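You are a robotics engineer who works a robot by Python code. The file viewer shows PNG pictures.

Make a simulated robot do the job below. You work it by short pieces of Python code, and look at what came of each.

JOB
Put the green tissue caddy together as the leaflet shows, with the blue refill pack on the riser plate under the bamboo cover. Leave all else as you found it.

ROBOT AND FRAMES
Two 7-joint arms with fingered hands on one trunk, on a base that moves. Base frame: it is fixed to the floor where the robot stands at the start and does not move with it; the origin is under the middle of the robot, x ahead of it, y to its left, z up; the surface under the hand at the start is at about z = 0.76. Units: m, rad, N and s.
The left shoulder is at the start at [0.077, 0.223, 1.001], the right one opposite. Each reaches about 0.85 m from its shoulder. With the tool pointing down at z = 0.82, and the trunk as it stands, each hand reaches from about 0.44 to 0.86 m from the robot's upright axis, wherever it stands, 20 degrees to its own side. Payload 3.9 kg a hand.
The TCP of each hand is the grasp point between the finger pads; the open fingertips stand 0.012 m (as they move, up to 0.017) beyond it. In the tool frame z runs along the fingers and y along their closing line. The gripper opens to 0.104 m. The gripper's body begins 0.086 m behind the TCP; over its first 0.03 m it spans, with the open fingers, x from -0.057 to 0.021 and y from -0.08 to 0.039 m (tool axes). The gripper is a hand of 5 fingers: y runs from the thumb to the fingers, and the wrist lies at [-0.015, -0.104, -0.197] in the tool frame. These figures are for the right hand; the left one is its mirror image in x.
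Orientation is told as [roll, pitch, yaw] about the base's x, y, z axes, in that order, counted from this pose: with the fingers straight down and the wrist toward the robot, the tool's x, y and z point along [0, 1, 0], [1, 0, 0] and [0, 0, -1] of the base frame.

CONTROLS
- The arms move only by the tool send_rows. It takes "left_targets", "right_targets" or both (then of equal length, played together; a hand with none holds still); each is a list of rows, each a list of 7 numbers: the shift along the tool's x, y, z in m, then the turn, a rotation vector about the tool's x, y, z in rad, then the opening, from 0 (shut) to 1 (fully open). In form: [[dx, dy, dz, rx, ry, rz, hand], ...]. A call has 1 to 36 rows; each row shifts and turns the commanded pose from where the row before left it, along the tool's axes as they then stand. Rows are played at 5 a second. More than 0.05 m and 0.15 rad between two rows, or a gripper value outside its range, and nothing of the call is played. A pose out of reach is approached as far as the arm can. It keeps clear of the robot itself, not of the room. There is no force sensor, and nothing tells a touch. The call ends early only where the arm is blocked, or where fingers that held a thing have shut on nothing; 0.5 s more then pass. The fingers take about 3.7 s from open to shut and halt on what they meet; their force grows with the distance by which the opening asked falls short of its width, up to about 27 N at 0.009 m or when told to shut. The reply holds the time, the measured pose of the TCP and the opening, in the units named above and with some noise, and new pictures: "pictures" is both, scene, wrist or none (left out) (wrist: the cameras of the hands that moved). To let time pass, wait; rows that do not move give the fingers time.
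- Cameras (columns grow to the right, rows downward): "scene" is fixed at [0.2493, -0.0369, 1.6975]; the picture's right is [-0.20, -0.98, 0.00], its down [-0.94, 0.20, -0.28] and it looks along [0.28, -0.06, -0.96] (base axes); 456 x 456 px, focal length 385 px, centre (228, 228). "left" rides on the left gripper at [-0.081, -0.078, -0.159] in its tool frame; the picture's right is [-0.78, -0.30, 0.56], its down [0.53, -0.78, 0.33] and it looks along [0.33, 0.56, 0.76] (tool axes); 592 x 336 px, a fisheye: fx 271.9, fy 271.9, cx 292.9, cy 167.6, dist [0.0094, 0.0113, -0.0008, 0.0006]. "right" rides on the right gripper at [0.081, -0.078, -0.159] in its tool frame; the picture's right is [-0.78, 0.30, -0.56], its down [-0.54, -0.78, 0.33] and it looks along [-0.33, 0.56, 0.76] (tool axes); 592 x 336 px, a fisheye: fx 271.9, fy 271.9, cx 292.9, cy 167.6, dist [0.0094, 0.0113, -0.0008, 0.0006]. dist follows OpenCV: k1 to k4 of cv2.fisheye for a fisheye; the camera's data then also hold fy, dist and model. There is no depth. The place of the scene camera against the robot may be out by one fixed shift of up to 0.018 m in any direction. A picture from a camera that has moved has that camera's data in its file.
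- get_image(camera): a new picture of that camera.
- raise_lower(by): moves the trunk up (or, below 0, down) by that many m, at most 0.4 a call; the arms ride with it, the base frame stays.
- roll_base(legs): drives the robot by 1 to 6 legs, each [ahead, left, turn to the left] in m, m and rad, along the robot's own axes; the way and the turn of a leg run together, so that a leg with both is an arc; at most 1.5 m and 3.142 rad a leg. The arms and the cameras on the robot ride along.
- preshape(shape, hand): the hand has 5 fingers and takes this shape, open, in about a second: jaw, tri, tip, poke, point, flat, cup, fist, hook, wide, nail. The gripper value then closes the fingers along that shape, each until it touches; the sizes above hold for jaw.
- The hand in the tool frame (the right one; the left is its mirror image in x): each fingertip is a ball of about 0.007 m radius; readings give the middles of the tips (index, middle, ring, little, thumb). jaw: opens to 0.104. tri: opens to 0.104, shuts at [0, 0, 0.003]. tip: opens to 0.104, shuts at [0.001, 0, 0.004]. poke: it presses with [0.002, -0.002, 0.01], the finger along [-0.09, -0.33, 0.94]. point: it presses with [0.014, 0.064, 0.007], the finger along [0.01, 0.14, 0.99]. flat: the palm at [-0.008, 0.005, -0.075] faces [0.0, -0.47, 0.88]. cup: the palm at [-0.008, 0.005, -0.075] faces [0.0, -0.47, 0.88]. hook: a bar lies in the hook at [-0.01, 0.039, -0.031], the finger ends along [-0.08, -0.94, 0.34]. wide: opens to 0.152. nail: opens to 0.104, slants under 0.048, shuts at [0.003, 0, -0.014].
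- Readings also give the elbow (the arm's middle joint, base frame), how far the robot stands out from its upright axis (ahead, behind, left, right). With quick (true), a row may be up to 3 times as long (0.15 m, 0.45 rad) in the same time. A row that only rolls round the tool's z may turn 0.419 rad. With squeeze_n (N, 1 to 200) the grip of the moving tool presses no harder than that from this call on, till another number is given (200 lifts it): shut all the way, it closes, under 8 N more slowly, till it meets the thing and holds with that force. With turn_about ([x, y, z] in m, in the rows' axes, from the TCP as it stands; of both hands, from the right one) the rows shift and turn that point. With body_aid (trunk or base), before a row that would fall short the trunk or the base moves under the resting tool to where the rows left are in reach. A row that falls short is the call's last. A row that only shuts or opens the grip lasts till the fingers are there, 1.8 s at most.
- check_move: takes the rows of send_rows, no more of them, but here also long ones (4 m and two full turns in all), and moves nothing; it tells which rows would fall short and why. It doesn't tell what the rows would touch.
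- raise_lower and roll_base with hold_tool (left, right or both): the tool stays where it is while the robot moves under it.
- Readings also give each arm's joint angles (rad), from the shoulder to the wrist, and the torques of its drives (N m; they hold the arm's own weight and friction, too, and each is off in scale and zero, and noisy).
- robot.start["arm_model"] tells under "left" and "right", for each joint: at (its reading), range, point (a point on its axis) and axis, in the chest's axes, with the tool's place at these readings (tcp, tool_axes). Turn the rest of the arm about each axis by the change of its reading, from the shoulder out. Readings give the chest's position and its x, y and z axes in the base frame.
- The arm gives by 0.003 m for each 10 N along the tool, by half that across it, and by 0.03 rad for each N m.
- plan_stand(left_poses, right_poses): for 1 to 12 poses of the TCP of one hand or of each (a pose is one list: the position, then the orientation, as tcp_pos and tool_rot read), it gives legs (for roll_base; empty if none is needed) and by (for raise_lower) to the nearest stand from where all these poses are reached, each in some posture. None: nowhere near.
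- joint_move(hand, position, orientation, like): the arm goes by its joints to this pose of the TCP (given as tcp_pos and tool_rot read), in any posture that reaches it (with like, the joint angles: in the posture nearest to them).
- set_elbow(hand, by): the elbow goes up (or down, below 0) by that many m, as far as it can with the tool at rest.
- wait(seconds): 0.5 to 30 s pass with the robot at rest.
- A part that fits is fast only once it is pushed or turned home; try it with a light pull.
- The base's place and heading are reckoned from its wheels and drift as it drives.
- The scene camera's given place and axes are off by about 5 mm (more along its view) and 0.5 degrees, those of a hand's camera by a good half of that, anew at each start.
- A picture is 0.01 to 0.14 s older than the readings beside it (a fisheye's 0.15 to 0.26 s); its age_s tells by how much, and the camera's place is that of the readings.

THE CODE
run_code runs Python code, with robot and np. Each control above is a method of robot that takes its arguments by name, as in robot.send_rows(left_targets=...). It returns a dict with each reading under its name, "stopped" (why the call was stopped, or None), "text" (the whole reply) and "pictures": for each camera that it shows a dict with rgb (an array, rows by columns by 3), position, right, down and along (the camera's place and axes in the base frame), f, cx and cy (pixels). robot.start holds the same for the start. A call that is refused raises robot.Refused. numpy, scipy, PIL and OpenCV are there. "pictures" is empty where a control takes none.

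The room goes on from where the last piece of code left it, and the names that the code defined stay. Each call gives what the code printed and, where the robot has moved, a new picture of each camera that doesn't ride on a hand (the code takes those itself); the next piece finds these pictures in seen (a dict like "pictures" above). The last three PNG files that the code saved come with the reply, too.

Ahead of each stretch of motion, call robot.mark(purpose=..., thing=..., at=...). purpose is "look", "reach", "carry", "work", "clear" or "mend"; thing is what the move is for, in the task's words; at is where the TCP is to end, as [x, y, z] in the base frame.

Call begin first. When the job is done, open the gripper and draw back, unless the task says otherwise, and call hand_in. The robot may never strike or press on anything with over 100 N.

Request:
begin()

```text
The code runs in /workdir/runs/start0.
t: 0.0
left_tcp_pos: [0.476, 0.0274, 0.9394]
left_tool_rot: [0.0, 0.002, 0.0]
left_gripper_width: 0.1036
left_shape: jaw
left_fingertips: [[-0.0052, 0.0588, 0.0031], [0.0109, 0.0594, 0.0043], [0.0276, 0.0598, -0.0004], [0.043, 0.0575, -0.0191], [-0.0005, -0.0593, 0.0015]]
left_joint angles: [1.789, 0.339, -1.077, 2.019, 1.061, -2.011, 1.405]
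left_joint torques: [14.26, 0.64, 4.8, -0.45, -0.72, 0.2, -0.13]
left_elbow: [0.3902, 0.3145, 1.0044]
right_tcp_pos: [0.4169, -0.4566, 0.9163]
right_tool_rot: [0.001, 0.002, -0.001]
right_gripper_width: 0.1036
right_shape: jaw
right_fingertips: [[0.0058, 0.057, 0.0028], [-0.01, 0.059, 0.004], [-0.0276, 0.0591, 0.0], [-0.0427, 0.0568, -0.0191], [-0.0003, -0.0592, 0.0012]]
right_joint angles: [0.745, 2.121, -0.494, 2.059, 1.873, -0.791, 0.258]
right_joint torques: [3.17, 10.43, 6.05, -2.98, -0.21, 0.84, -0.1]
right_elbow: [0.01, -0.507, 1.1526]
trunk travel left (down, up): [-0.132, 0.259]
robot x, y, heading: [0.0016, 0.0019, -0.001]
stands out: [0.552, 0.437, 0.383, 0.58]
chest position: [0.0401, -0.0008, 1.0096]
chest axes: [[0.9715, 0.0004, -0.237], [0.0, 1.0, 0.0017], [0.237, -0.0017, 0.9715]]
at 0 s; pictures: scene
```

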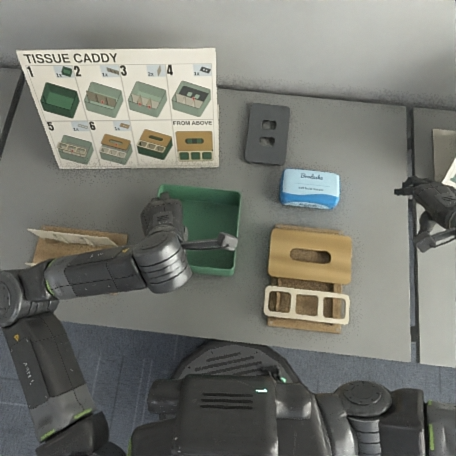

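```python
from PIL import Image
import cv2, json
print(robot.start.keys())
print(robot.start['pictures'].keys())
def save(p,name,s=2,crop=None):
    im=Image.fromarray(p['rgb'])
    if crop: im=im.crop(crop)
    im=im.resize((int(im.width*s),int(im.height*s)),Image.LANCZOS); im.save(name)
sc=robot.get_image(camera='scene'); print(sc.keys())
S=sc['pictures']['scene']; print({k:v for k,v in S.items() if k!='rgb'})
save(S,'leaf.png',6,(10,40,230,180))
L=robot.get_image(camera='left')['pictures']['left']; R=robot.get_image(camera='right')['pictures']['right']
print({k:v for k,v in L.items() if k!='rgb'})
save(L,'l.png');save(R,'r.png')
```

```text
dict_keys(['stopped', 'text', 't', 'left_tcp_pos', 'left_tool_rot', 'left_gripper_width', 'left_shape', 'left_fingertips', 'left_joint angles', 'left_joint torques', 'left_elbow', 'right_tcp_pos', 'right_tool_rot', 'right_gripper_width', 'right_shape', 'right_fingertips', 'right_joint angles', 'right_joint torques', 'right_elbow', 'trunk travel left (down, up)', 'robot x, y, heading', 'stands out', 'chest position', 'chest axes', 'pictures', 'arm_model'])
dict_keys(['scene', 'right', 'left'])
dict_keys(['stopped', 'text', 'taken', 'pictures'])
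{'position': array([ 0.2493, -0.0369,  1.6975]), 'right': array([-0.2036, -0.9791,  0.    ]), 'down': array([-0.9396,  0.1954, -0.2811]), 'along': array([ 0.2752, -0.0572, -0.9597]), 'f': 385.0, 'cx': 228.0, 'cy': 228.0, 'age_s': 0.093}
{'position': array([ 0.3977, -0.0535,  1.0996]), 'right': array([-0.295 , -0.776 , -0.5574]), 'down': array([-0.7779,  0.5338, -0.3314]), 'along': array([ 0.5548,  0.3358, -0.7612]), 'f': 271.9, 'cx': 292.9, 'cy': 167.6, 'fy': 271.9, 'dist': array([ 0.0094,  0.0113, -0.0008,  0.0006]), 'model': 'fisheye', 'age_s': 0.239}
at 0 s; pictures: leaf.png, l.png, r.png
```

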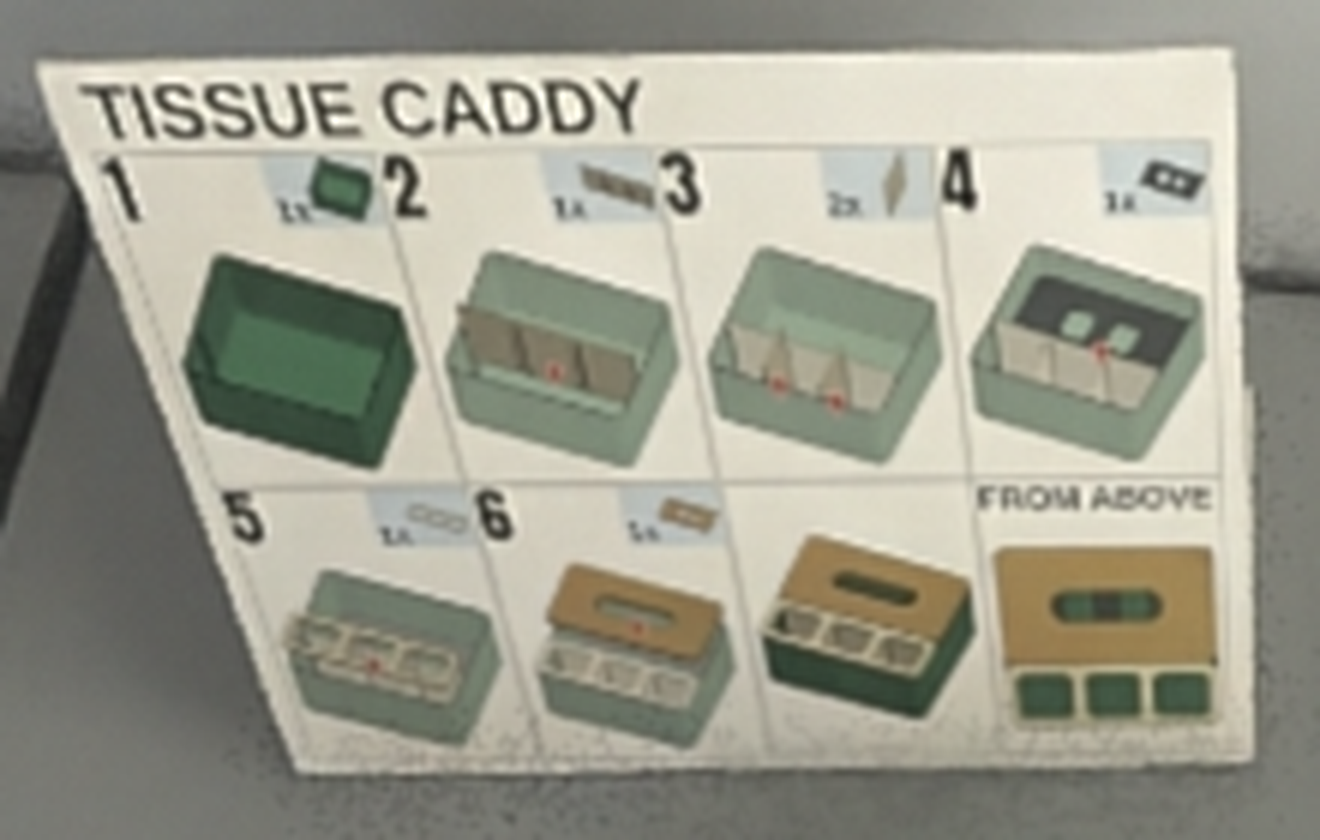

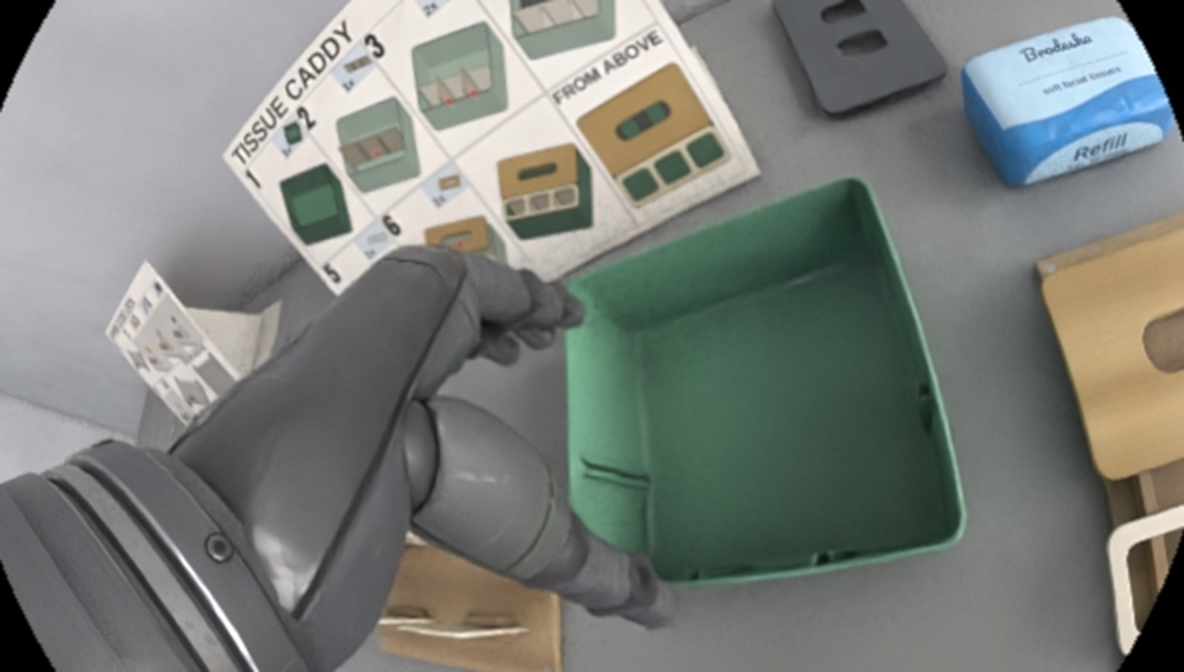

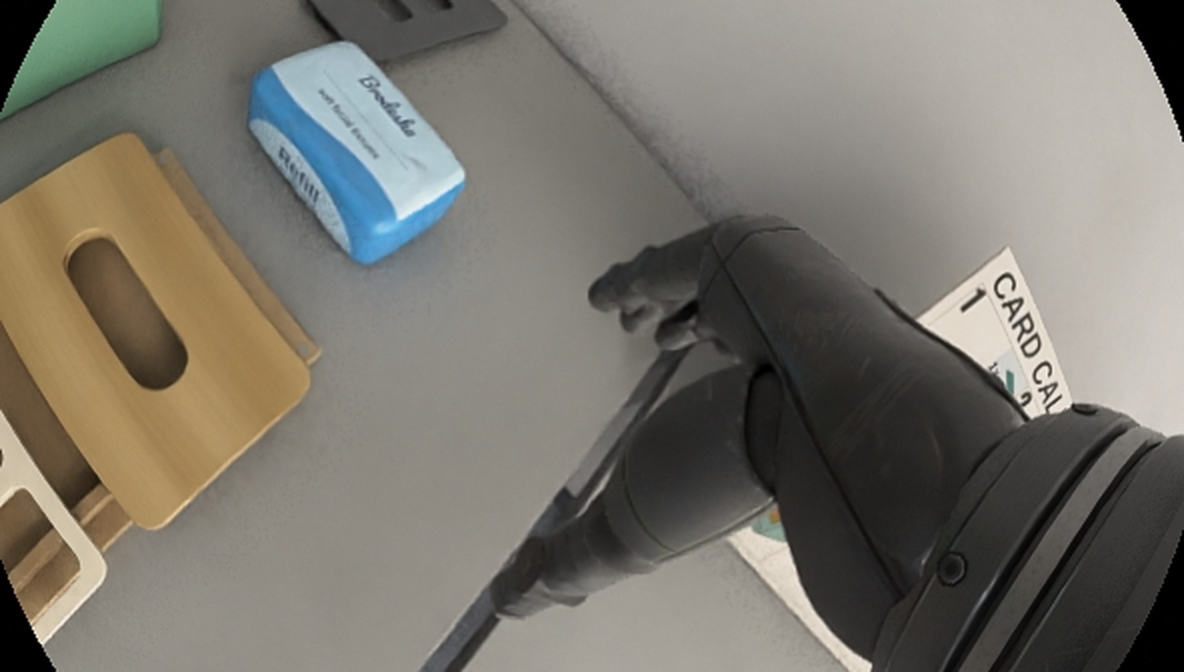

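```python
def grab(cam,n=6):
    ps=[robot.get_image(camera=cam)['pictures'][cam] for i in range(n)]
    p=dict(ps[-1]); p['rgb']=np.mean([q['rgb'].astype(float) for q in ps],0).round().astype(np.uint8)
    for k in ('position','right','down','along'): p[k]=np.mean([q[k] for q in ps],0)
    return p
def ray(p,u,v):
    x=(u-p['cx'])/p['f']; y=(v-p['cy'])/p.get('fy',p['f'])
    if p.get('model')=='fisheye':
        rd=np.hypot(x,y); th=rd; k=p['dist']
        for i in range(10): th=rd/(1+k[0]*th**2+k[1]*th**4+k[2]*th**6+k[3]*th**8)
        d=np.array([x/rd*np.sin(th),y/rd*np.sin(th),np.cos(th)])
    else: d=np.array([x,y,1.])
    d=d[0]*p['right']+d[1]*p['down']+d[2]*p['along']
    return d/np.linalg.norm(d)
def onz(p,u,v,z):
    d=ray(p,u,v); return p['position']+d*(z-p['position'][2])/d[2]
def proj(p,P):
    P=np.asarray(P,float)-p['position']
    x=P@p['right'];y=P@p['down'];z=P@p['along']
    if p.get('model')=='fisheye':
        r=np.hypot(x,y)+1e-12; th=np.arctan2(r,z);k=p['dist']
        rd=th*(1+k[0]*th**2+k[1]*th**4+k[2]*th**6+k[3]*th**8)
        return np.stack([p['cx']+p['f']*rd*x/r,p['cy']+p['fy']*rd*y/r],-1)
    return np.stack([p['cx']+p['f']*x/z,p['cy']+p['f']*y/z],-1)
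def tri(obs):
    A=np.zeros((3,3));b=np.zeros(3)
    for p,u,v in obs:
        d=ray(p,u,v);M=np.eye(3)-np.outer(d,d);A+=M;b+=M@p['position']
    X=np.linalg.solve(A,b)
    return X,[np.round(proj(p,X)-[u,v],1) for p,u,v in obs]
from PIL import ImageDraw
def zoom(p,name,crop,s=6,step=10,pts=None,gain=1):
    im=Image.fromarray(np.clip(p['rgb'].astype(float)*gain,0,255).astype(np.uint8)).crop(crop); im=im.resize((int(im.width*s),int(im.height*s)),Image.BICUBIC)
    d=ImageDraw.Draw(im)
    for u in range((crop[0]//step+1)*step,crop[2],step):
        x=(u-crop[0]+.5)*s; d.line([x,0,x,8],fill='red'); d.text((x+2,8),str(u),fill='red')
    for v in range((crop[1]//step+1)*step,crop[3],step):
        y=(v-crop[1]+.5)*s; d.line([0,y,8,y],fill='red'); d.text((10,y-5),str(v),fill='red')
    if pts is not None:
        for u,v in proj(p,np.array(pts)):
            x=(u-crop[0]+.5)*s;y=(v-crop[1]+.5)*s; d.ellipse([x-2,y-2,x+2,y+2],fill='magenta')
    im.save(name)
S0=grab('scene',10);L0=grab('left');R0=grab('right')
zoom(S0,'a.png',(10,170,260,300),5)
zoom(S0,'b.png',(230,90,380,345),4)
zoom(L0,'c.png',(170,70,500,336),4)
```

```text
at 0 s; pictures: a.png, b.png, c.png
```

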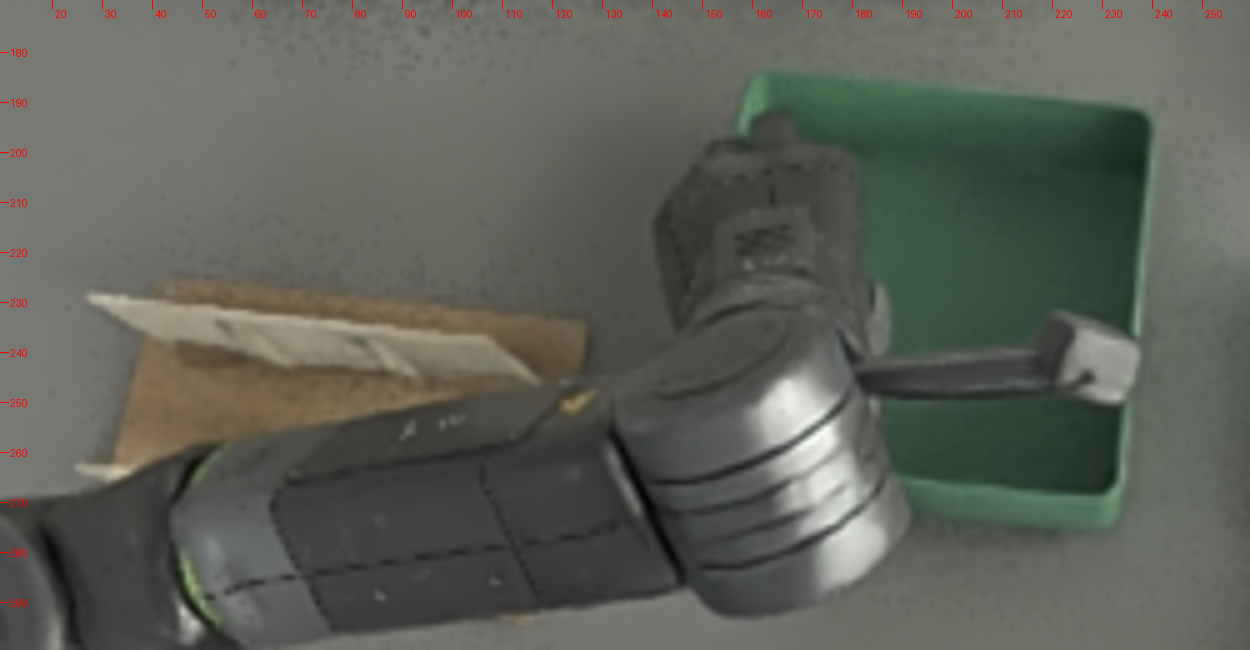

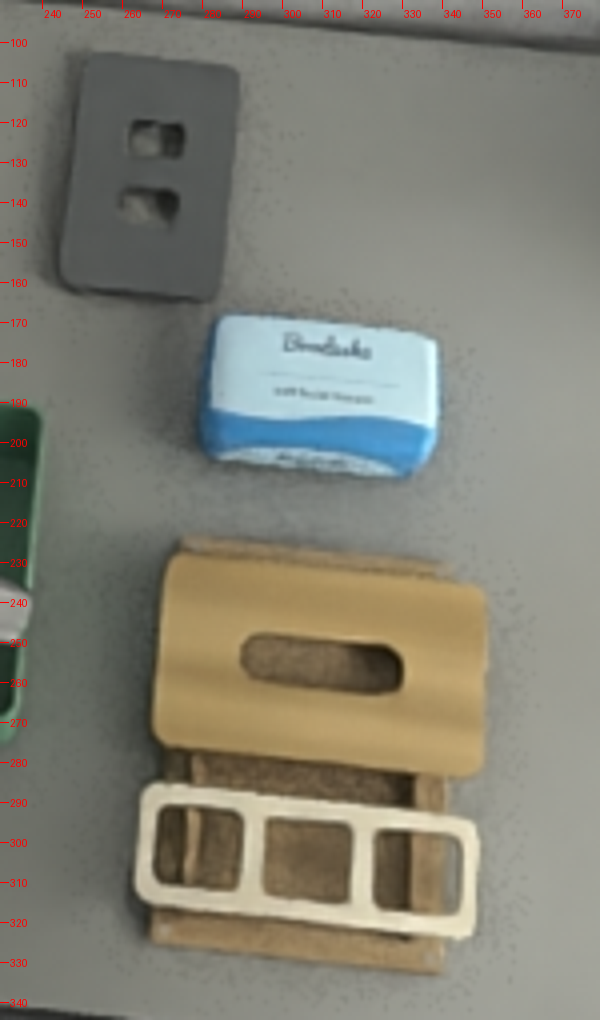

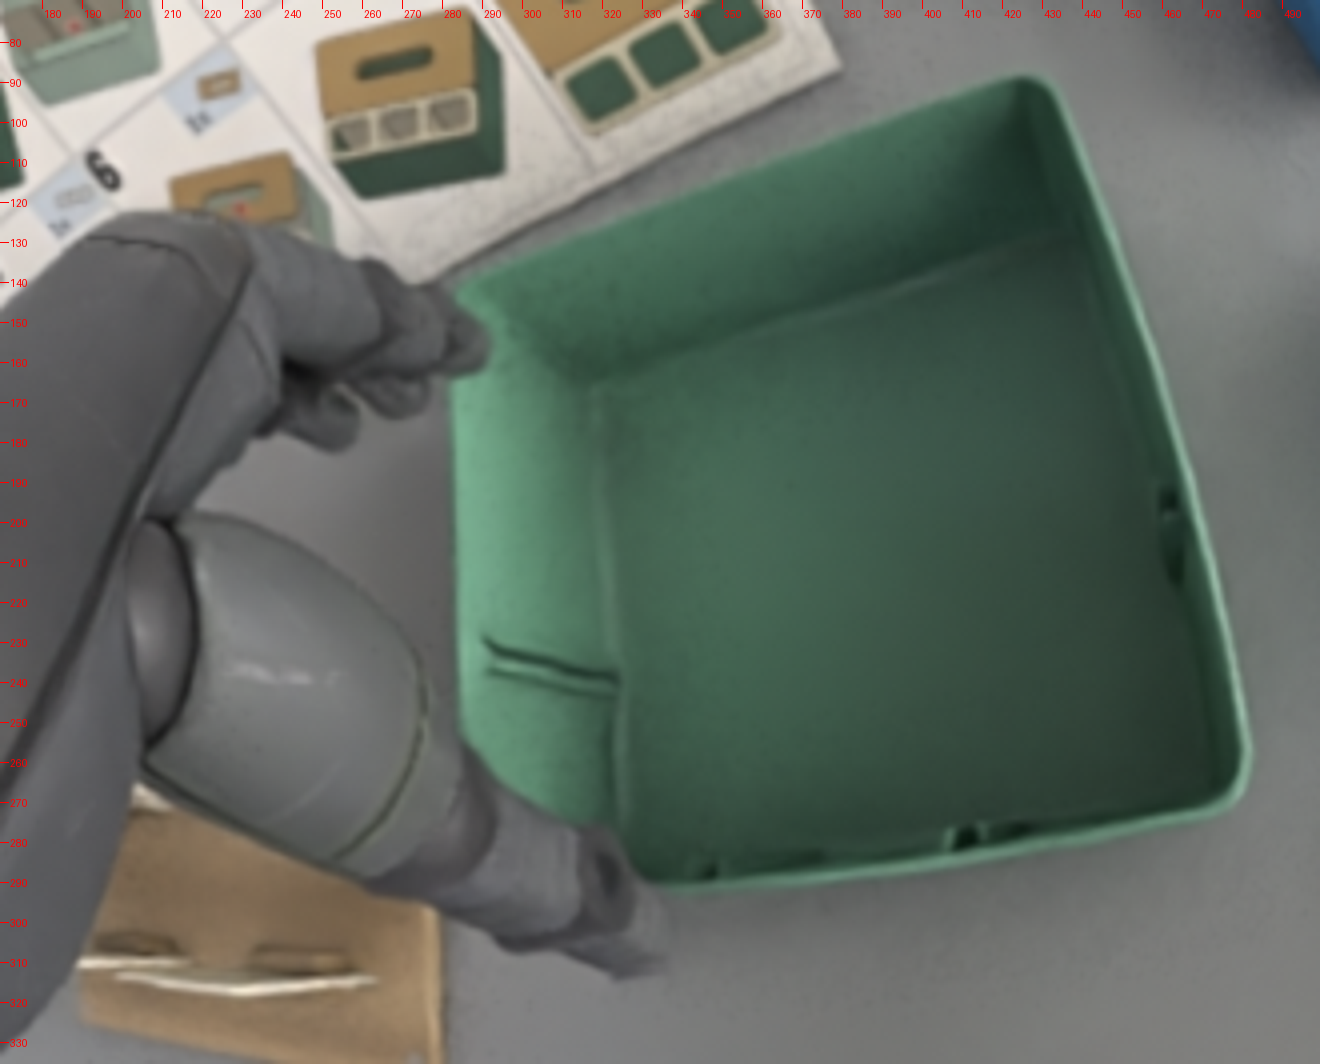

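```python
zoom(S0,'a.png',(70,55,220,122),9,20)
zoom(L0,'b.png',(150,0,320,110),8,20)
zoom(L0,'c.png',(370,0,592,200),5,20)
print(json.dumps(robot.start['arm_model'],default=lambda x:np.round(x,3).tolist()))
print(tri([(S0,239,191),(L0,428,87)]))
print(tri([(S0,232,268),(L0,480,270)]))
print(tri([(S0,160,183),(L0,281,141)]))
```

```text
{"left": {"at": [1.78879, 0.33894, -1.076, 2.01917, 1.06081, -2.01044, 1.40447], "range": [[-1.15192, 2.96706], [-0.40143, 2.56563], [-2.56563, 2.56563], [0.03491, 2.51327], [-2.86234, 2.86234], [-2.00713, 2.00713], [-3.00197, 3.00197]], "point": [[0.0385, 0.1553, 0.0001], [0.0385, 0.2248, 0.0], [0.129, 0.2574, 0.0201], [0.3438, 0.3171, 0.0776], [0.3392, 0.2296, 0.1234], [0.2908, 0.0463, 0.2031], [0.3334, 0.0462, 0.1682]], "axis": [[-0.0004, -1.0, 0.0017], [-0.2176, 0.0017, 0.976], [-0.9207, -0.3324, -0.2047], [0.3454, -0.4493, -0.8239], [0.2352, 0.8914, -0.3875], [-0.6243, -0.167, -0.7631], [-0.7742, 0.0019, 0.6329]], "slides": [false, false, false, false, false, false, false], "tcp": [0.4391, 0.0309, 0.0363], "tool_axes": [[0.0006, 1.0, -0.0023], [0.9714, 0.0, 0.2374], [0.2374, -0.0024, -0.9714]]}, "right": {"at": [0.74613, 2.11988, -0.4941, 2.05931, 1.87274, -0.79098, 0.25779], "range": [[-1.15192, 2.96706], [-0.40143, 2.56563], [-2.56563, 2.56563], [0.03491, 2.51327], [-2.86234, 2.86234], [-2.00713, 2.00713], [-3.00197, 3.00197]], "point": [[0.0384, -0.1518, 0.0006], [0.0383, -0.2213, 0.0007], [0.0034, -0.3051, 0.0385], [-0.0596, -0.5055, 0.1326], [0.0376, -0.5053, 0.1506], [0.239, -0.468, 0.1684], [0.2816, -0.4681, 0.1336]], "axis": [[-0.0004, -1.0, 0.0017], [-0.7334, -0.0008, -0.6798], [-0.3551, -0.8523, 0.3841], [-0.1626, 0.4609, 0.8724], [0.9796, 0.1815, 0.0866], [0.1614, -0.9664, 0.1999], [0.7741, -0.0016, -0.633]], "slides": [false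, false, false, false, false, false, false], "tcp": [0.3873, -0.4534, 0.0016], "tool_axes": [[0.0, 1.0, -0.0025], [0.9714, 0.0006, 0.2373], [0.2373, -0.0025, -0.9714]]}}
(array([ 0.5899271 , -0.13511085,  0.81456266]), [array([-0.1, -0. ]), array([ 0.2, -0. ])])
(array([ 0.38883742, -0.06949543,  0.90949045]), [array([-2.3,  0.6]), array([ 6.4, -4.3])])
(array([0.62812108, 0.05283228, 0.8533753 ]), [array([-1.9,  2.2]), array([ 1.7, -4.9])])
at 0 s; pictures: a.png, b.png, c.png
```

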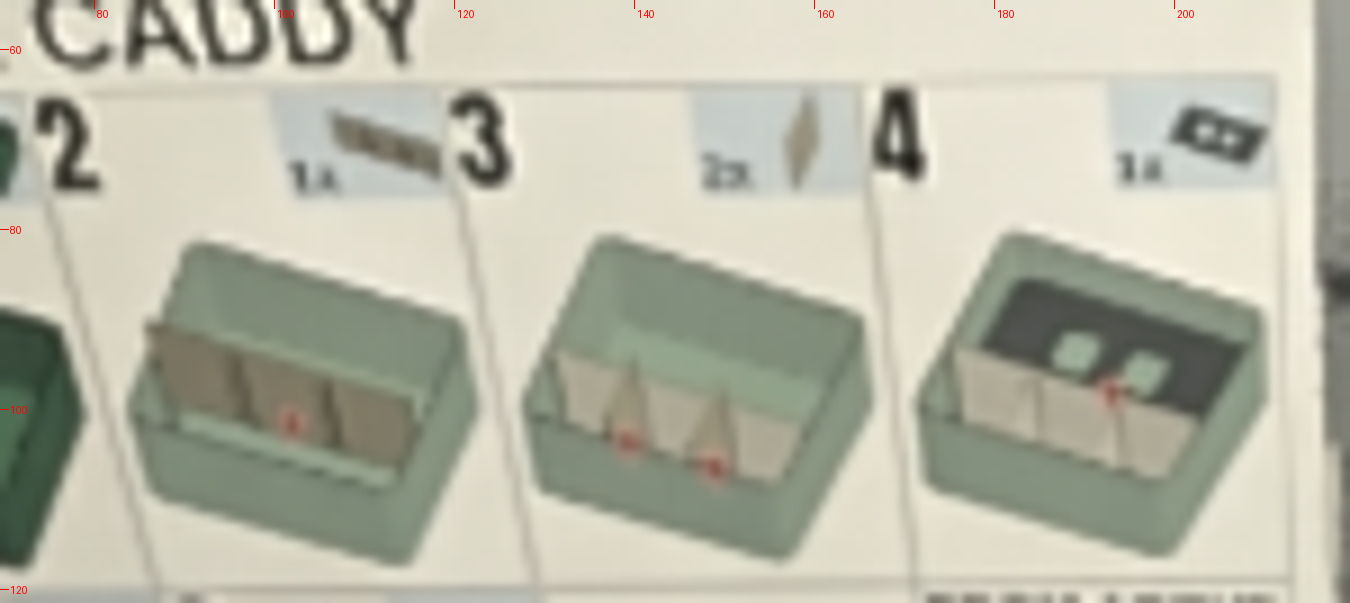

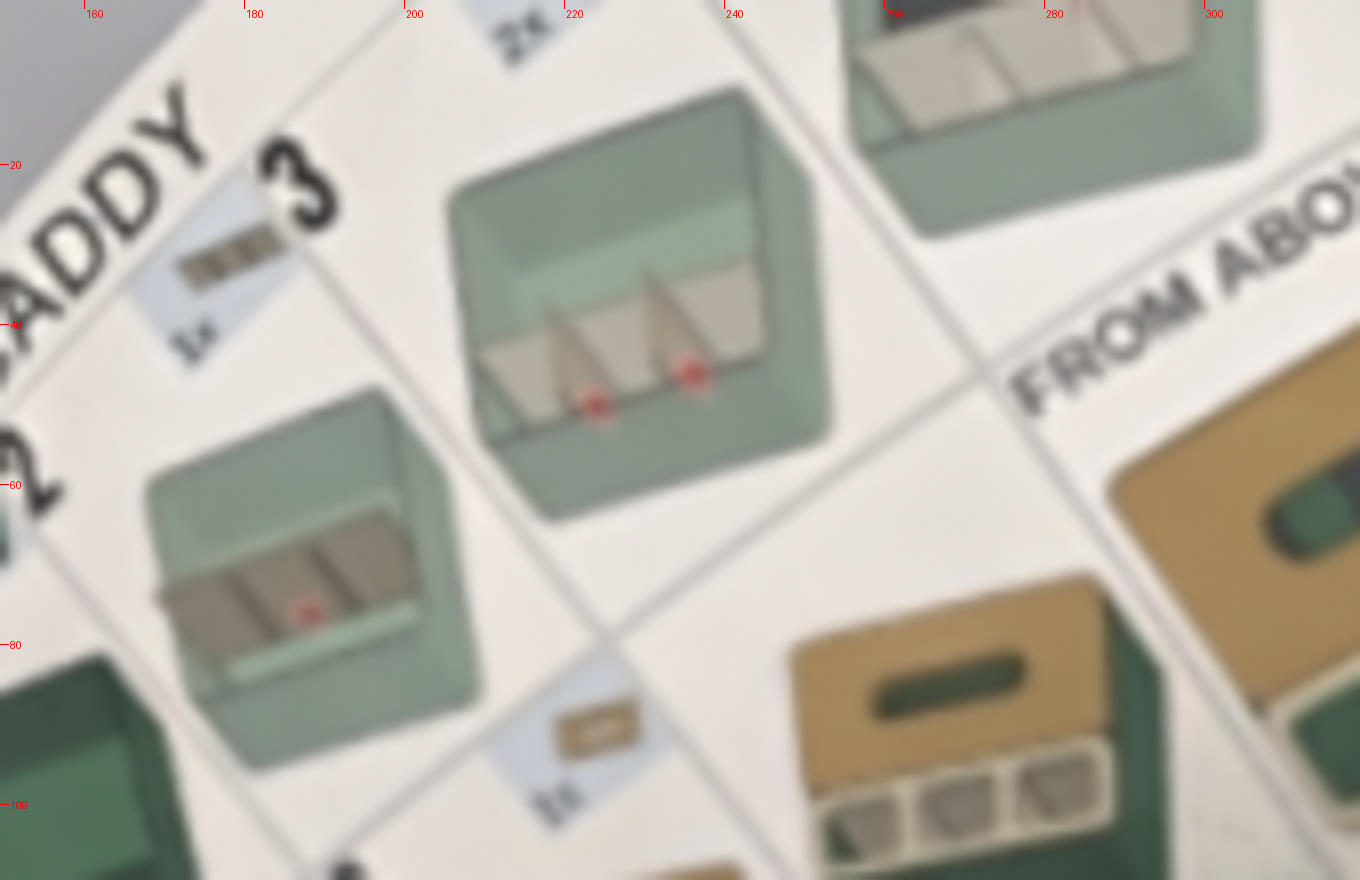

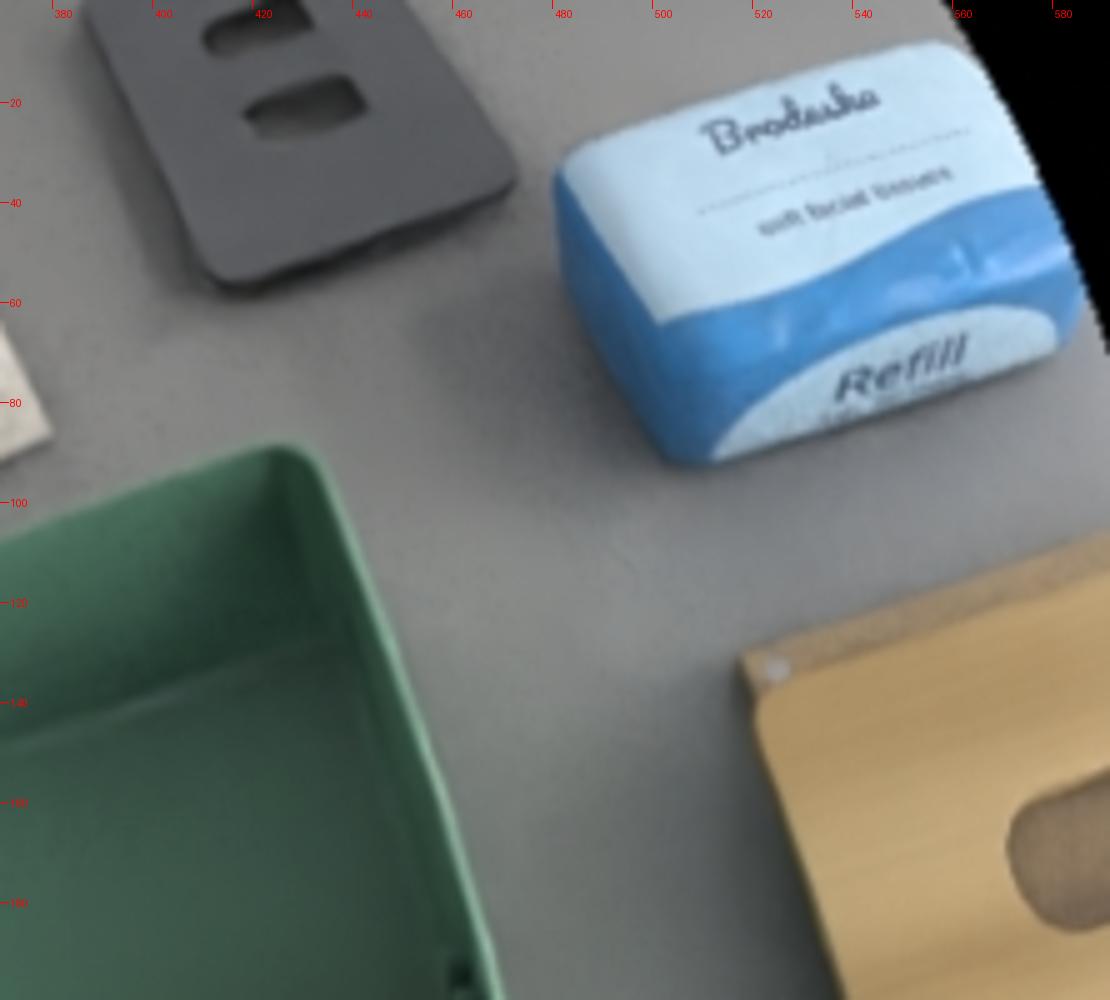

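```python
zoom(R0,'a.png',(0,0,270,200),5,20)
zoom(L0,'b.png',(480,90,592,336),4,20)
zoom(S0,'c.png',(255,160,360,290),8,10)
for uv in [(27,229),(108,238)]: print(onz(S0,*uv,0.84))
for uv in [(42,224),(127,234)]: print(onz(S0,*uv,0.765))
for uv in [(279,294),(190,325),(280,340)]: print(onz(L0,*uv,0.765))
for uv in [(239,191),(232,268),(160,183)]: print(onz(S0,*uv,0.84))
for uv in [(428,86),(482,271),(281,141)]: print(onz(L0,*uv,0.84))
for uv in [(440,127),(317,166)]: print(onz(L0,*uv,0.763))
```

```text
[0.58773094 0.36886765 0.84      ]
[0.52796899 0.18749455 0.84      ]
[0.62289733 0.36638918 0.765     ]
[0.55298403 0.15916008 0.765     ]
[0.46551549 0.18752025 0.765     ]
[0.46710976 0.42240909 0.765     ]
[0.39857861 0.21072547 0.765     ]
[ 0.57998755 -0.13247318  0.84      ]
[ 0.40144835 -0.07771638  0.84      ]
[0.63878694 0.04904297 0.84      ]
[ 0.57400646 -0.1284748   0.84      ]
[ 0.38359711 -0.06980745  0.84      ]
[0.63517077 0.06353948 0.84      ]
[ 0.5612533  -0.12486766  0.763     ]
[0.6195988  0.05624493 0.763     ]
at 0 s; pictures: a.png, b.png, c.png
```

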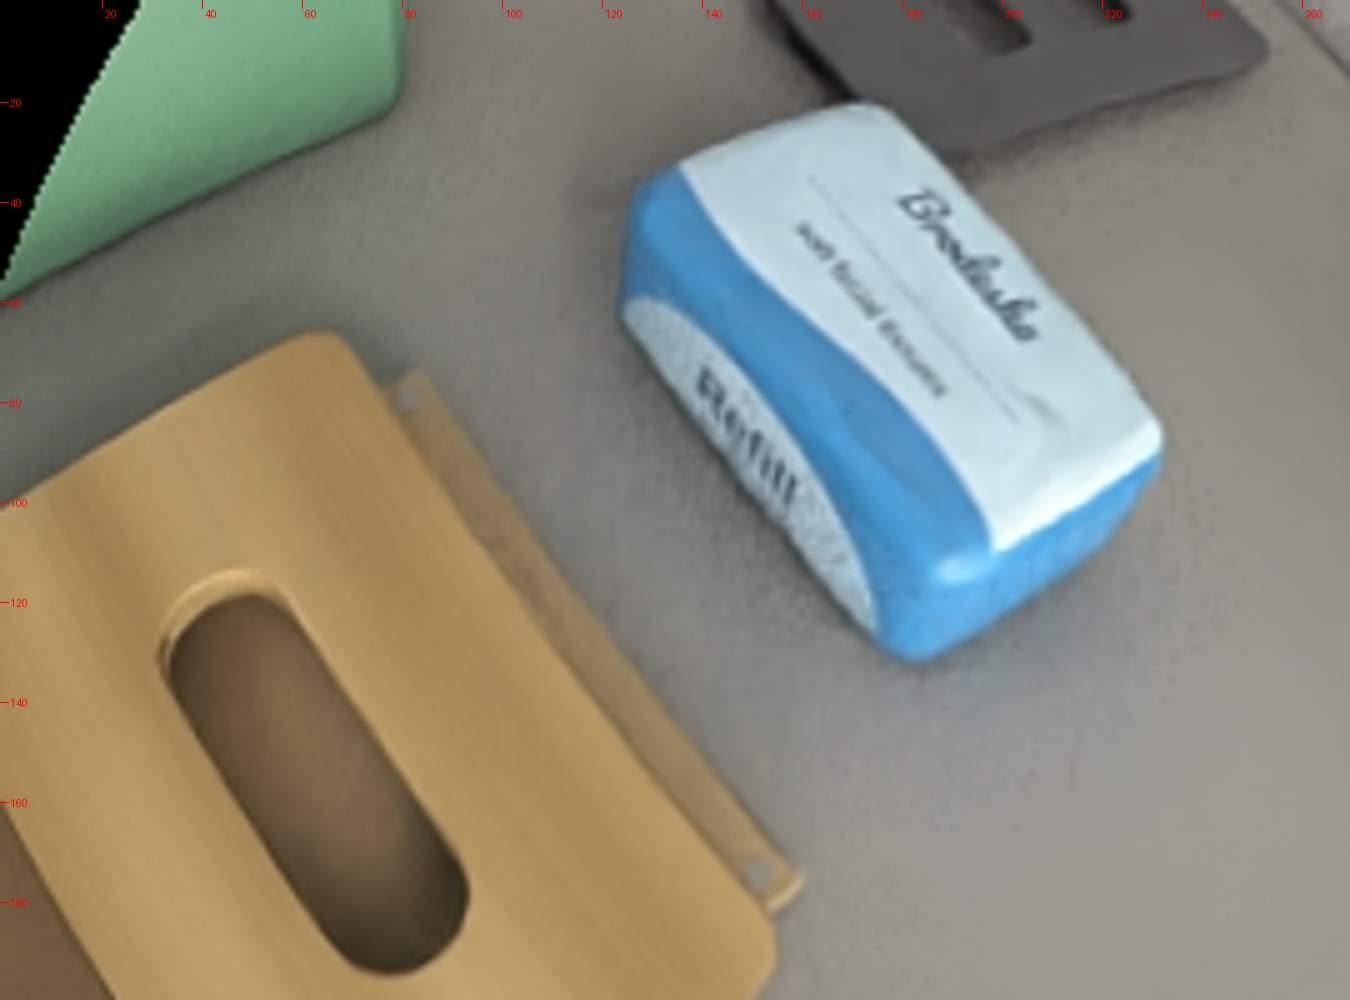

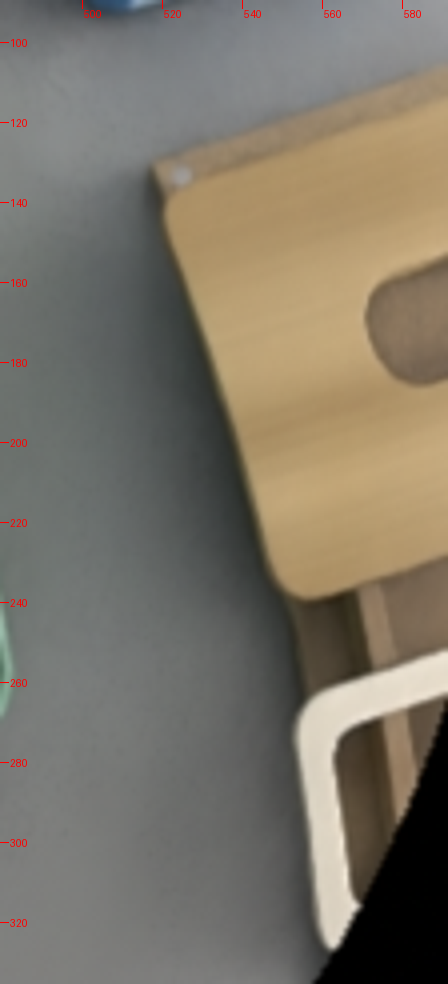

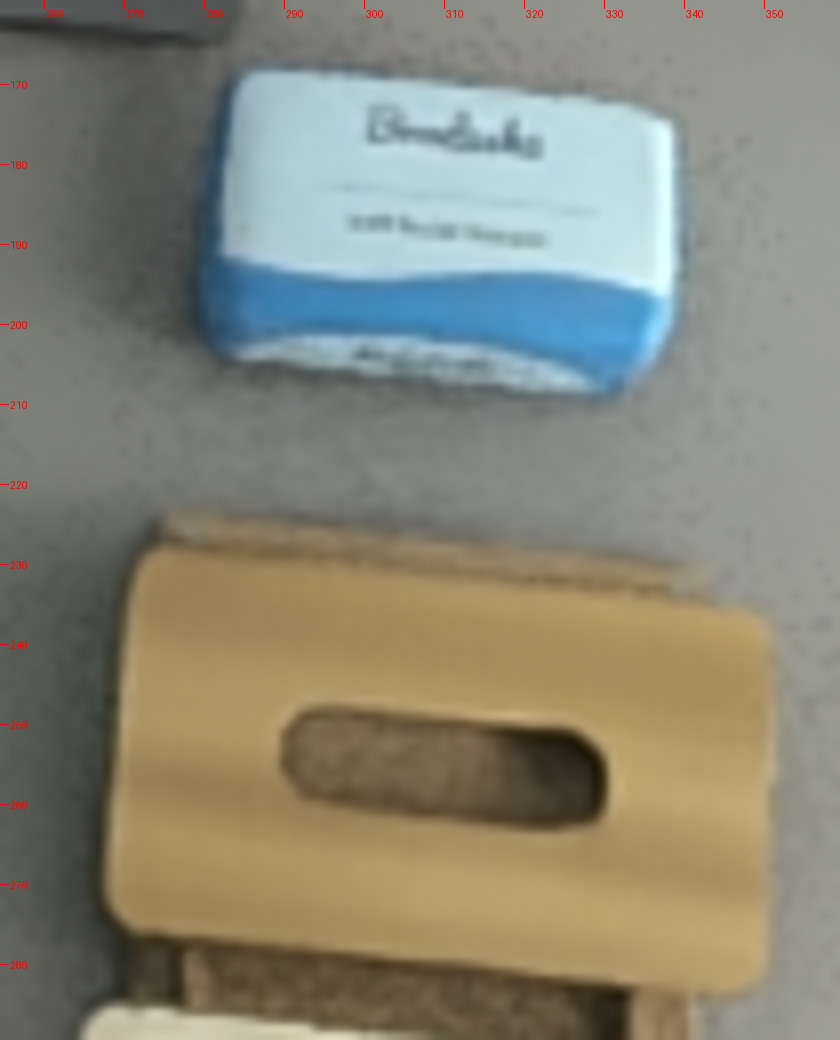

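```python
from scipy.spatial.transform import Rotation as Rot, Slerp
RT0=np.array([[0,1,0],[1,0,0],[0,0,-1.]]).T
def rpy2R(r): return Rot.from_euler('xyz',r).as_matrix()@RT0
def R2rpy(R): return Rot.from_matrix(R@RT0.T).as_euler('xyz')
def Ryaw(deg,pitch=0,roll=0): return rpy2R(np.radians([roll,pitch,deg]))
CMD={h:[np.array(robot.start[h+'_tcp_pos']),rpy2R(robot.start[h+'_tool_rot']),1.0] for h in('left','right')}
LAST={'r':robot.start}
def plan(h,wps,v=0.035,w=0.12,ease=True):
    # wps: list of (pos,R,grip); smooth path through waypoints
    P=[CMD[h][0]];Rs=[CMD[h][1]];G=[CMD[h][2]]
    for p,R_,g in wps:
        P.append(P[-1] if p is None else np.array(p,float));Rs.append(Rs[-1] if R_ is None else R_);G.append(G[-1] if g is None else g)
    T=[0]
    for i in range(1,len(P)):
        T.append(T[-1]+max(np.linalg.norm(P[i]-P[i-1])/v,Rot.from_matrix(Rs[i-1].T@Rs[i]).magnitude()/w,1e-3))
    T=np.array(T);n=max(1,int(np.ceil(T[-1])))
    st=np.ones(n)
    if ease and n>=2: st=np.r_[0.4,np.ones(n-1),0.6,0.25] if n>=4 else np.r_[0.6,np.ones(n-1),0.45]
    ts=np.clip(np.cumsum(st)/st.sum()*T[-1],0,T[-1])
    sl=Slerp(T,Rot.from_matrix(Rs));P=np.array(P)
    rows=[];p0,R0_=CMD[h][0],CMD[h][1]
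    for t in ts:
        p=np.array([np.interp(t,T,P[:,k]) for k in range(3)]);R_=sl(t).as_matrix();g=float(np.interp(t,T,G))
        rows.append([*(R0_.T@(p-p0)),*Rot.from_matrix(R0_.T@R_).as_rotvec(),g]);p0,R0_=p,R_
    return [[float(x) for x in r] for r in rows],[p0,R0_,G[-1]]
def rep(r,h):
    print(h,'t',r['t'],'pos',r[h+'_tcp_pos'],'rot',np.round(np.degrees(r[h+'_tool_rot']),1),'w',r[h+'_gripper_width'],'err mm',np.round((np.array(r[h+'_tcp_pos'])-CMD[h][0])*1000,1),'stopped',r['stopped'])
    print('   q',r[h+'_joint angles'],'tau',r[h+'_joint torques'],'elbow',r[h+'_elbow'])
def move(h,wps,v=0.035,w=0.12,ease=True,**kw):
    rows,end=plan(h,wps,v,w,ease)
    r=robot.send_rows(**{h+'_targets':rows},**kw);CMD[h]=end;LAST['r']=r;rep(r,h)
    if r['stopped']: print(r['text'])
    return r
def check(h,wps,v=0.1,w=0.4):
    rows,end=plan(h,wps,v,w,False); print(robot.check_move(**{h+'_targets':rows})['text'])
def grip(h,g,n=1,**kw):
    r=robot.send_rows(**{h+'_targets':[[0,0,0,0,0,0,g]]*n},**kw);CMD[h][2]=g;LAST['r']=r;rep(r,h);print('   tips',r[h+'_fingertips']);return r
check('left',[([0.55,0.29,0.93],Ryaw(-18),0.4),([0.55,0.29,0.82],None,None)])
print(tri([(S0,277.3,226.1),(L0,524.9,133.1),(R0,81.5,79.5)]))
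for a,b,c in [((277.3,226.1),(524.9,133.1),(81.5,79.5)),((302,175.1),(513.5,26.9),(183.1,40.1)),((321.4,178.2),(543.1,19.1),(204.5,66.1)),((282.2,191.4),(501.5,64.1),(135.1,32.7))]:
    X,e=tri([(L0,*b),(R0,*c)]);print(X.round(4),e,(onz(S0,*a,X[2])-X).round(4))
```

```text
every row is in reach
left fingertips at the last pose, as now bent (base frame): [[0.603, 0.268, 0.819], [0.609, 0.283, 0.818], [0.615, 0.299, 0.822], [0.617, 0.314, 0.841], [0.493, 0.309, 0.82]]
(array([ 0.48575474, -0.20770673,  0.78104661]), [array([-1.3,  2.7]), array([ 0. , -4.2]), array([ 2. , -0.5])])
[ 0.4832 -0.2052  0.7794] [array([-0.4, -0.9]), array([-0.7,  0.6])] [ 0.0092 -0.0076  0.    ]
[ 0.5855 -0.2827  0.8255] [array([-0.5, -1.2]), array([-1. ,  0.9])] [ 0.0096 -0.0119  0.    ]
[ 0.5698 -0.3274  0.8249] [array([-0.6, -1.4]), array([-1.1,  1.1])] [ 0.0077 -0.0119  0.    ]
[ 0.556  -0.2277  0.8196] [array([-0.6, -1.4]), array([-1.1,  1. ])] [ 0.0093 -0.0102  0.    ]
at 0 s; pictures: scene
```

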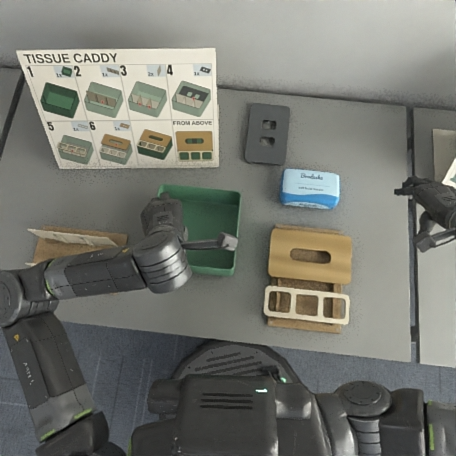

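```python
robot.mark(purpose='reach',thing='long divider',at=[0.549,0.288,0.825])
r=robot.preshape(shape='tri',hand='left');print(r['left_fingertips'])
move('left',[([0.513,0.16,0.935],Ryaw(-9),0.7)])
L1=grab('left');L1['r']=LAST['r']
move('left',[([0.549,0.288,0.905],Ryaw(-18),0.4)])
L2=grab('left');L2['r']=LAST['r']
S1=grab('scene',10)
save(L1,'a.png');save(L2,'b.png');zoom(S1,'c.png',(10,170,260,310),5)
```

```text
[[-0.0084, 0.0576, 0.0025], [0.0089, 0.0585, 0.0033], [0.025, -0.0079, -0.0533], [0.0375, -0.0095, -0.0556], [-0.0005, -0.0593, 0.0015]]
left t 3.2 pos [0.5109, 0.1604, 0.9366] rot [ 0.1 -0.2 -8.7] w 0.0721 err mm [-2.1  0.4  1.6] stopped None
   q [1.861, 0.845, -1.169, 2.066, 1.244, -1.607, 1.0] tau [12.67, 0.83, 5.43, -0.9, -0.61, 0.46, -0.09] elbow [0.3083, 0.4573, 1.0228]
left t 4.9 pos [0.5503, 0.2893, 0.9076] rot [  0.1  -0.1 -18. ] w 0.0391 err mm [1.3 1.3 2.6] stopped None
   q [1.733, 1.14, -1.136, 1.874, 1.393, -1.333, 0.41] tau [11.3, 1.55, 5.95, 0.11, -0.36, 0.76, -0.07] elbow [0.2299, 0.5144, 0.9974]
at 5 s; pictures: scene, a.png, b.png, c.png
```

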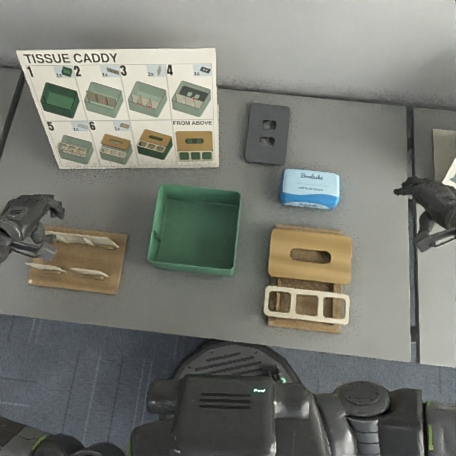

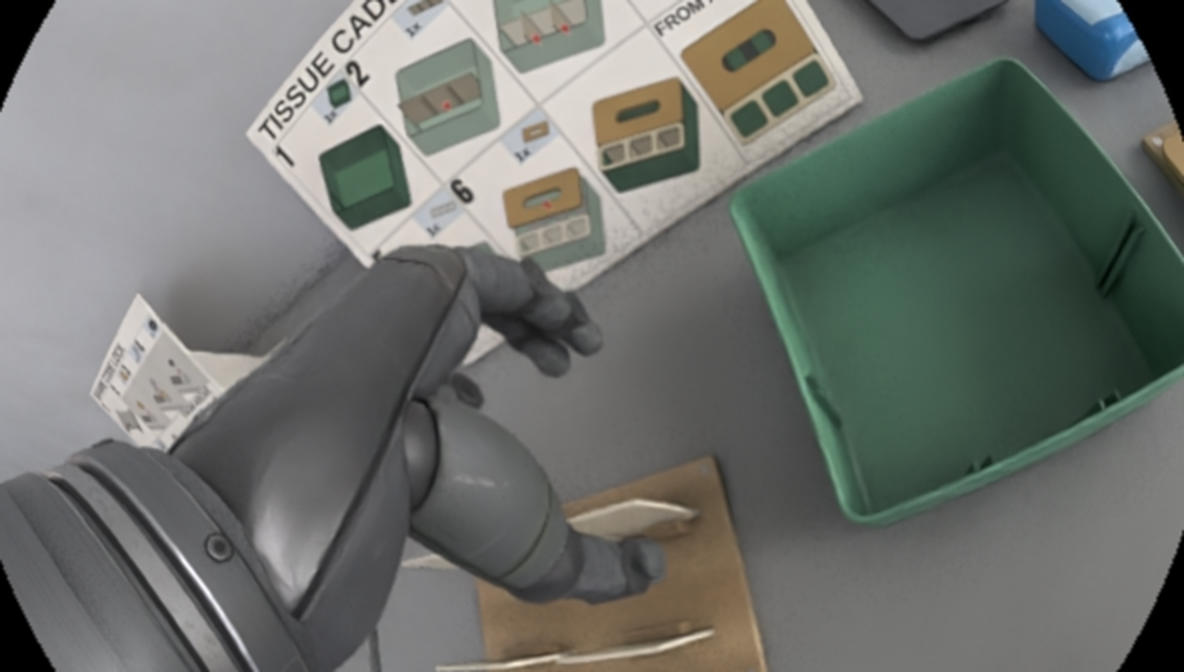

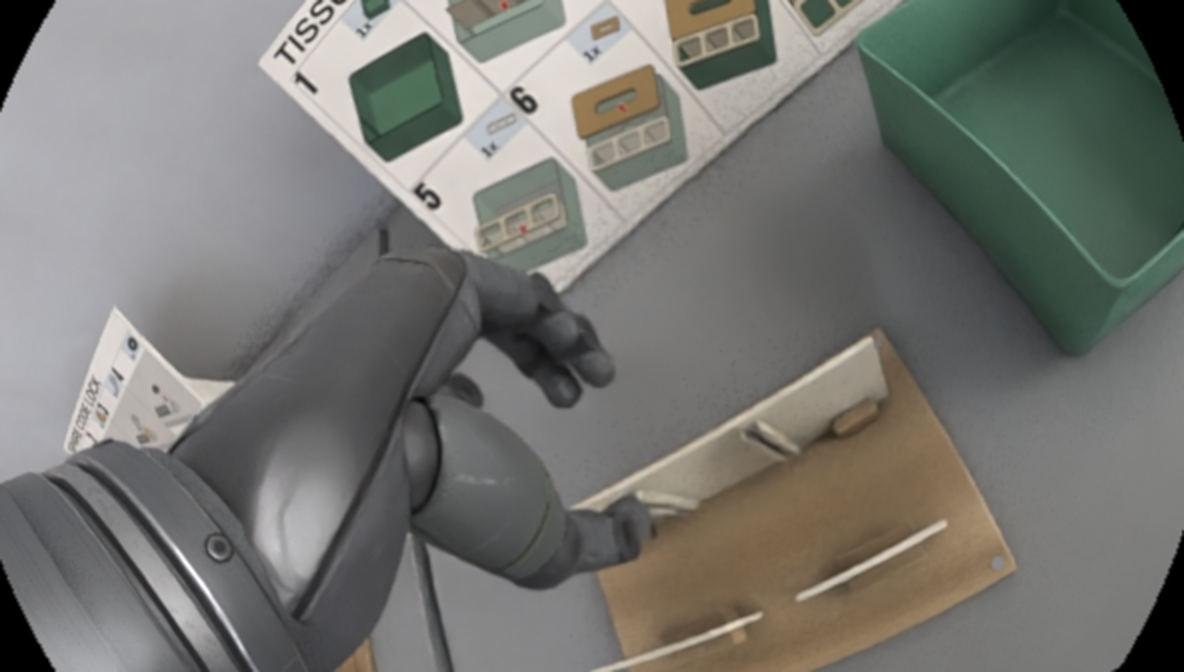

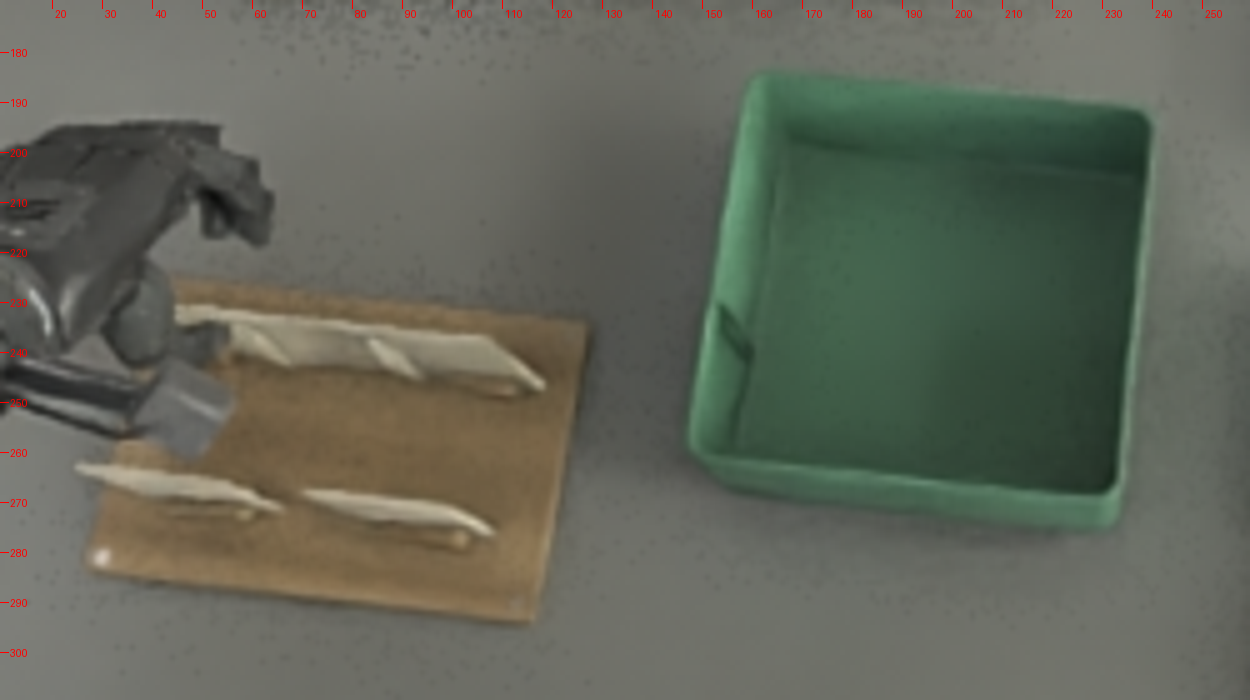

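```python
TL,e=tri([(L0,111.5,78),(L1,123,66),(L2,129,32)]);print(TL,e)
BR,e=tri([(L0,380,87),(L1,431,50)]);print(BR,e)
Sx=dict(S1);Sx['position']=S1['position']-[0.009,-0.010,0]
TR=onz(Sx,215,48,TL[2]);BL=onz(Sx,59,168.5,BR[2]);print(TR,BL,onz(Sx,16,50,TL[2]),onz(Sx,218.5,166.5,BR[2]))
def rect(p,O,ex,ey,W,H,res):
    a,b=np.meshgrid(np.arange(W)*res,np.arange(H)*res)
    P=O+a[...,None]*ex+b[...,None]*ey
    uv=proj(p,P).astype(np.float32)
    return cv2.remap(p['rgb'],uv[...,0],uv[...,1],cv2.INTER_CUBIC)
ex=(TR-TL)/np.linalg.norm(TR-TL); ey=BR-TL; ey-=ex*(ey@ex); print(np.linalg.norm(ey)); ey/=np.linalg.norm(ey)
O=TL-0.01*ex-0.01*ey
ims=[rect(p,O,ex,ey,600,400,0.00075) for p in (Sx,L0,L1,L2)]
Image.fromarray(np.vstack([np.hstack(ims[:2]),np.hstack(ims[2:])])).save('a.png')
zoom(L2,'b.png',(280,150,520,336),5)
zoom(L1,'c.png',(350,20,592,280),4)
```

```text
[0.90310483 0.2902935  1.02174989] [array([-0.5, -0.2]), array([0.5, 0. ]), array([0.2, 0.2])]
[ 0.67780732 -0.09268087  0.76090901] [array([-0. , -0.1]), array([0.1, 0.1])]
[ 0.82882888 -0.12112695  1.02174989] [0.76139657 0.32308691 0.76090901] [0.90952485 0.29202489 1.02174989] [ 0.68086762 -0.0926844   0.76090901]
0.302742970955528
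at 5 s; pictures: a.png, b.png, c.png
```

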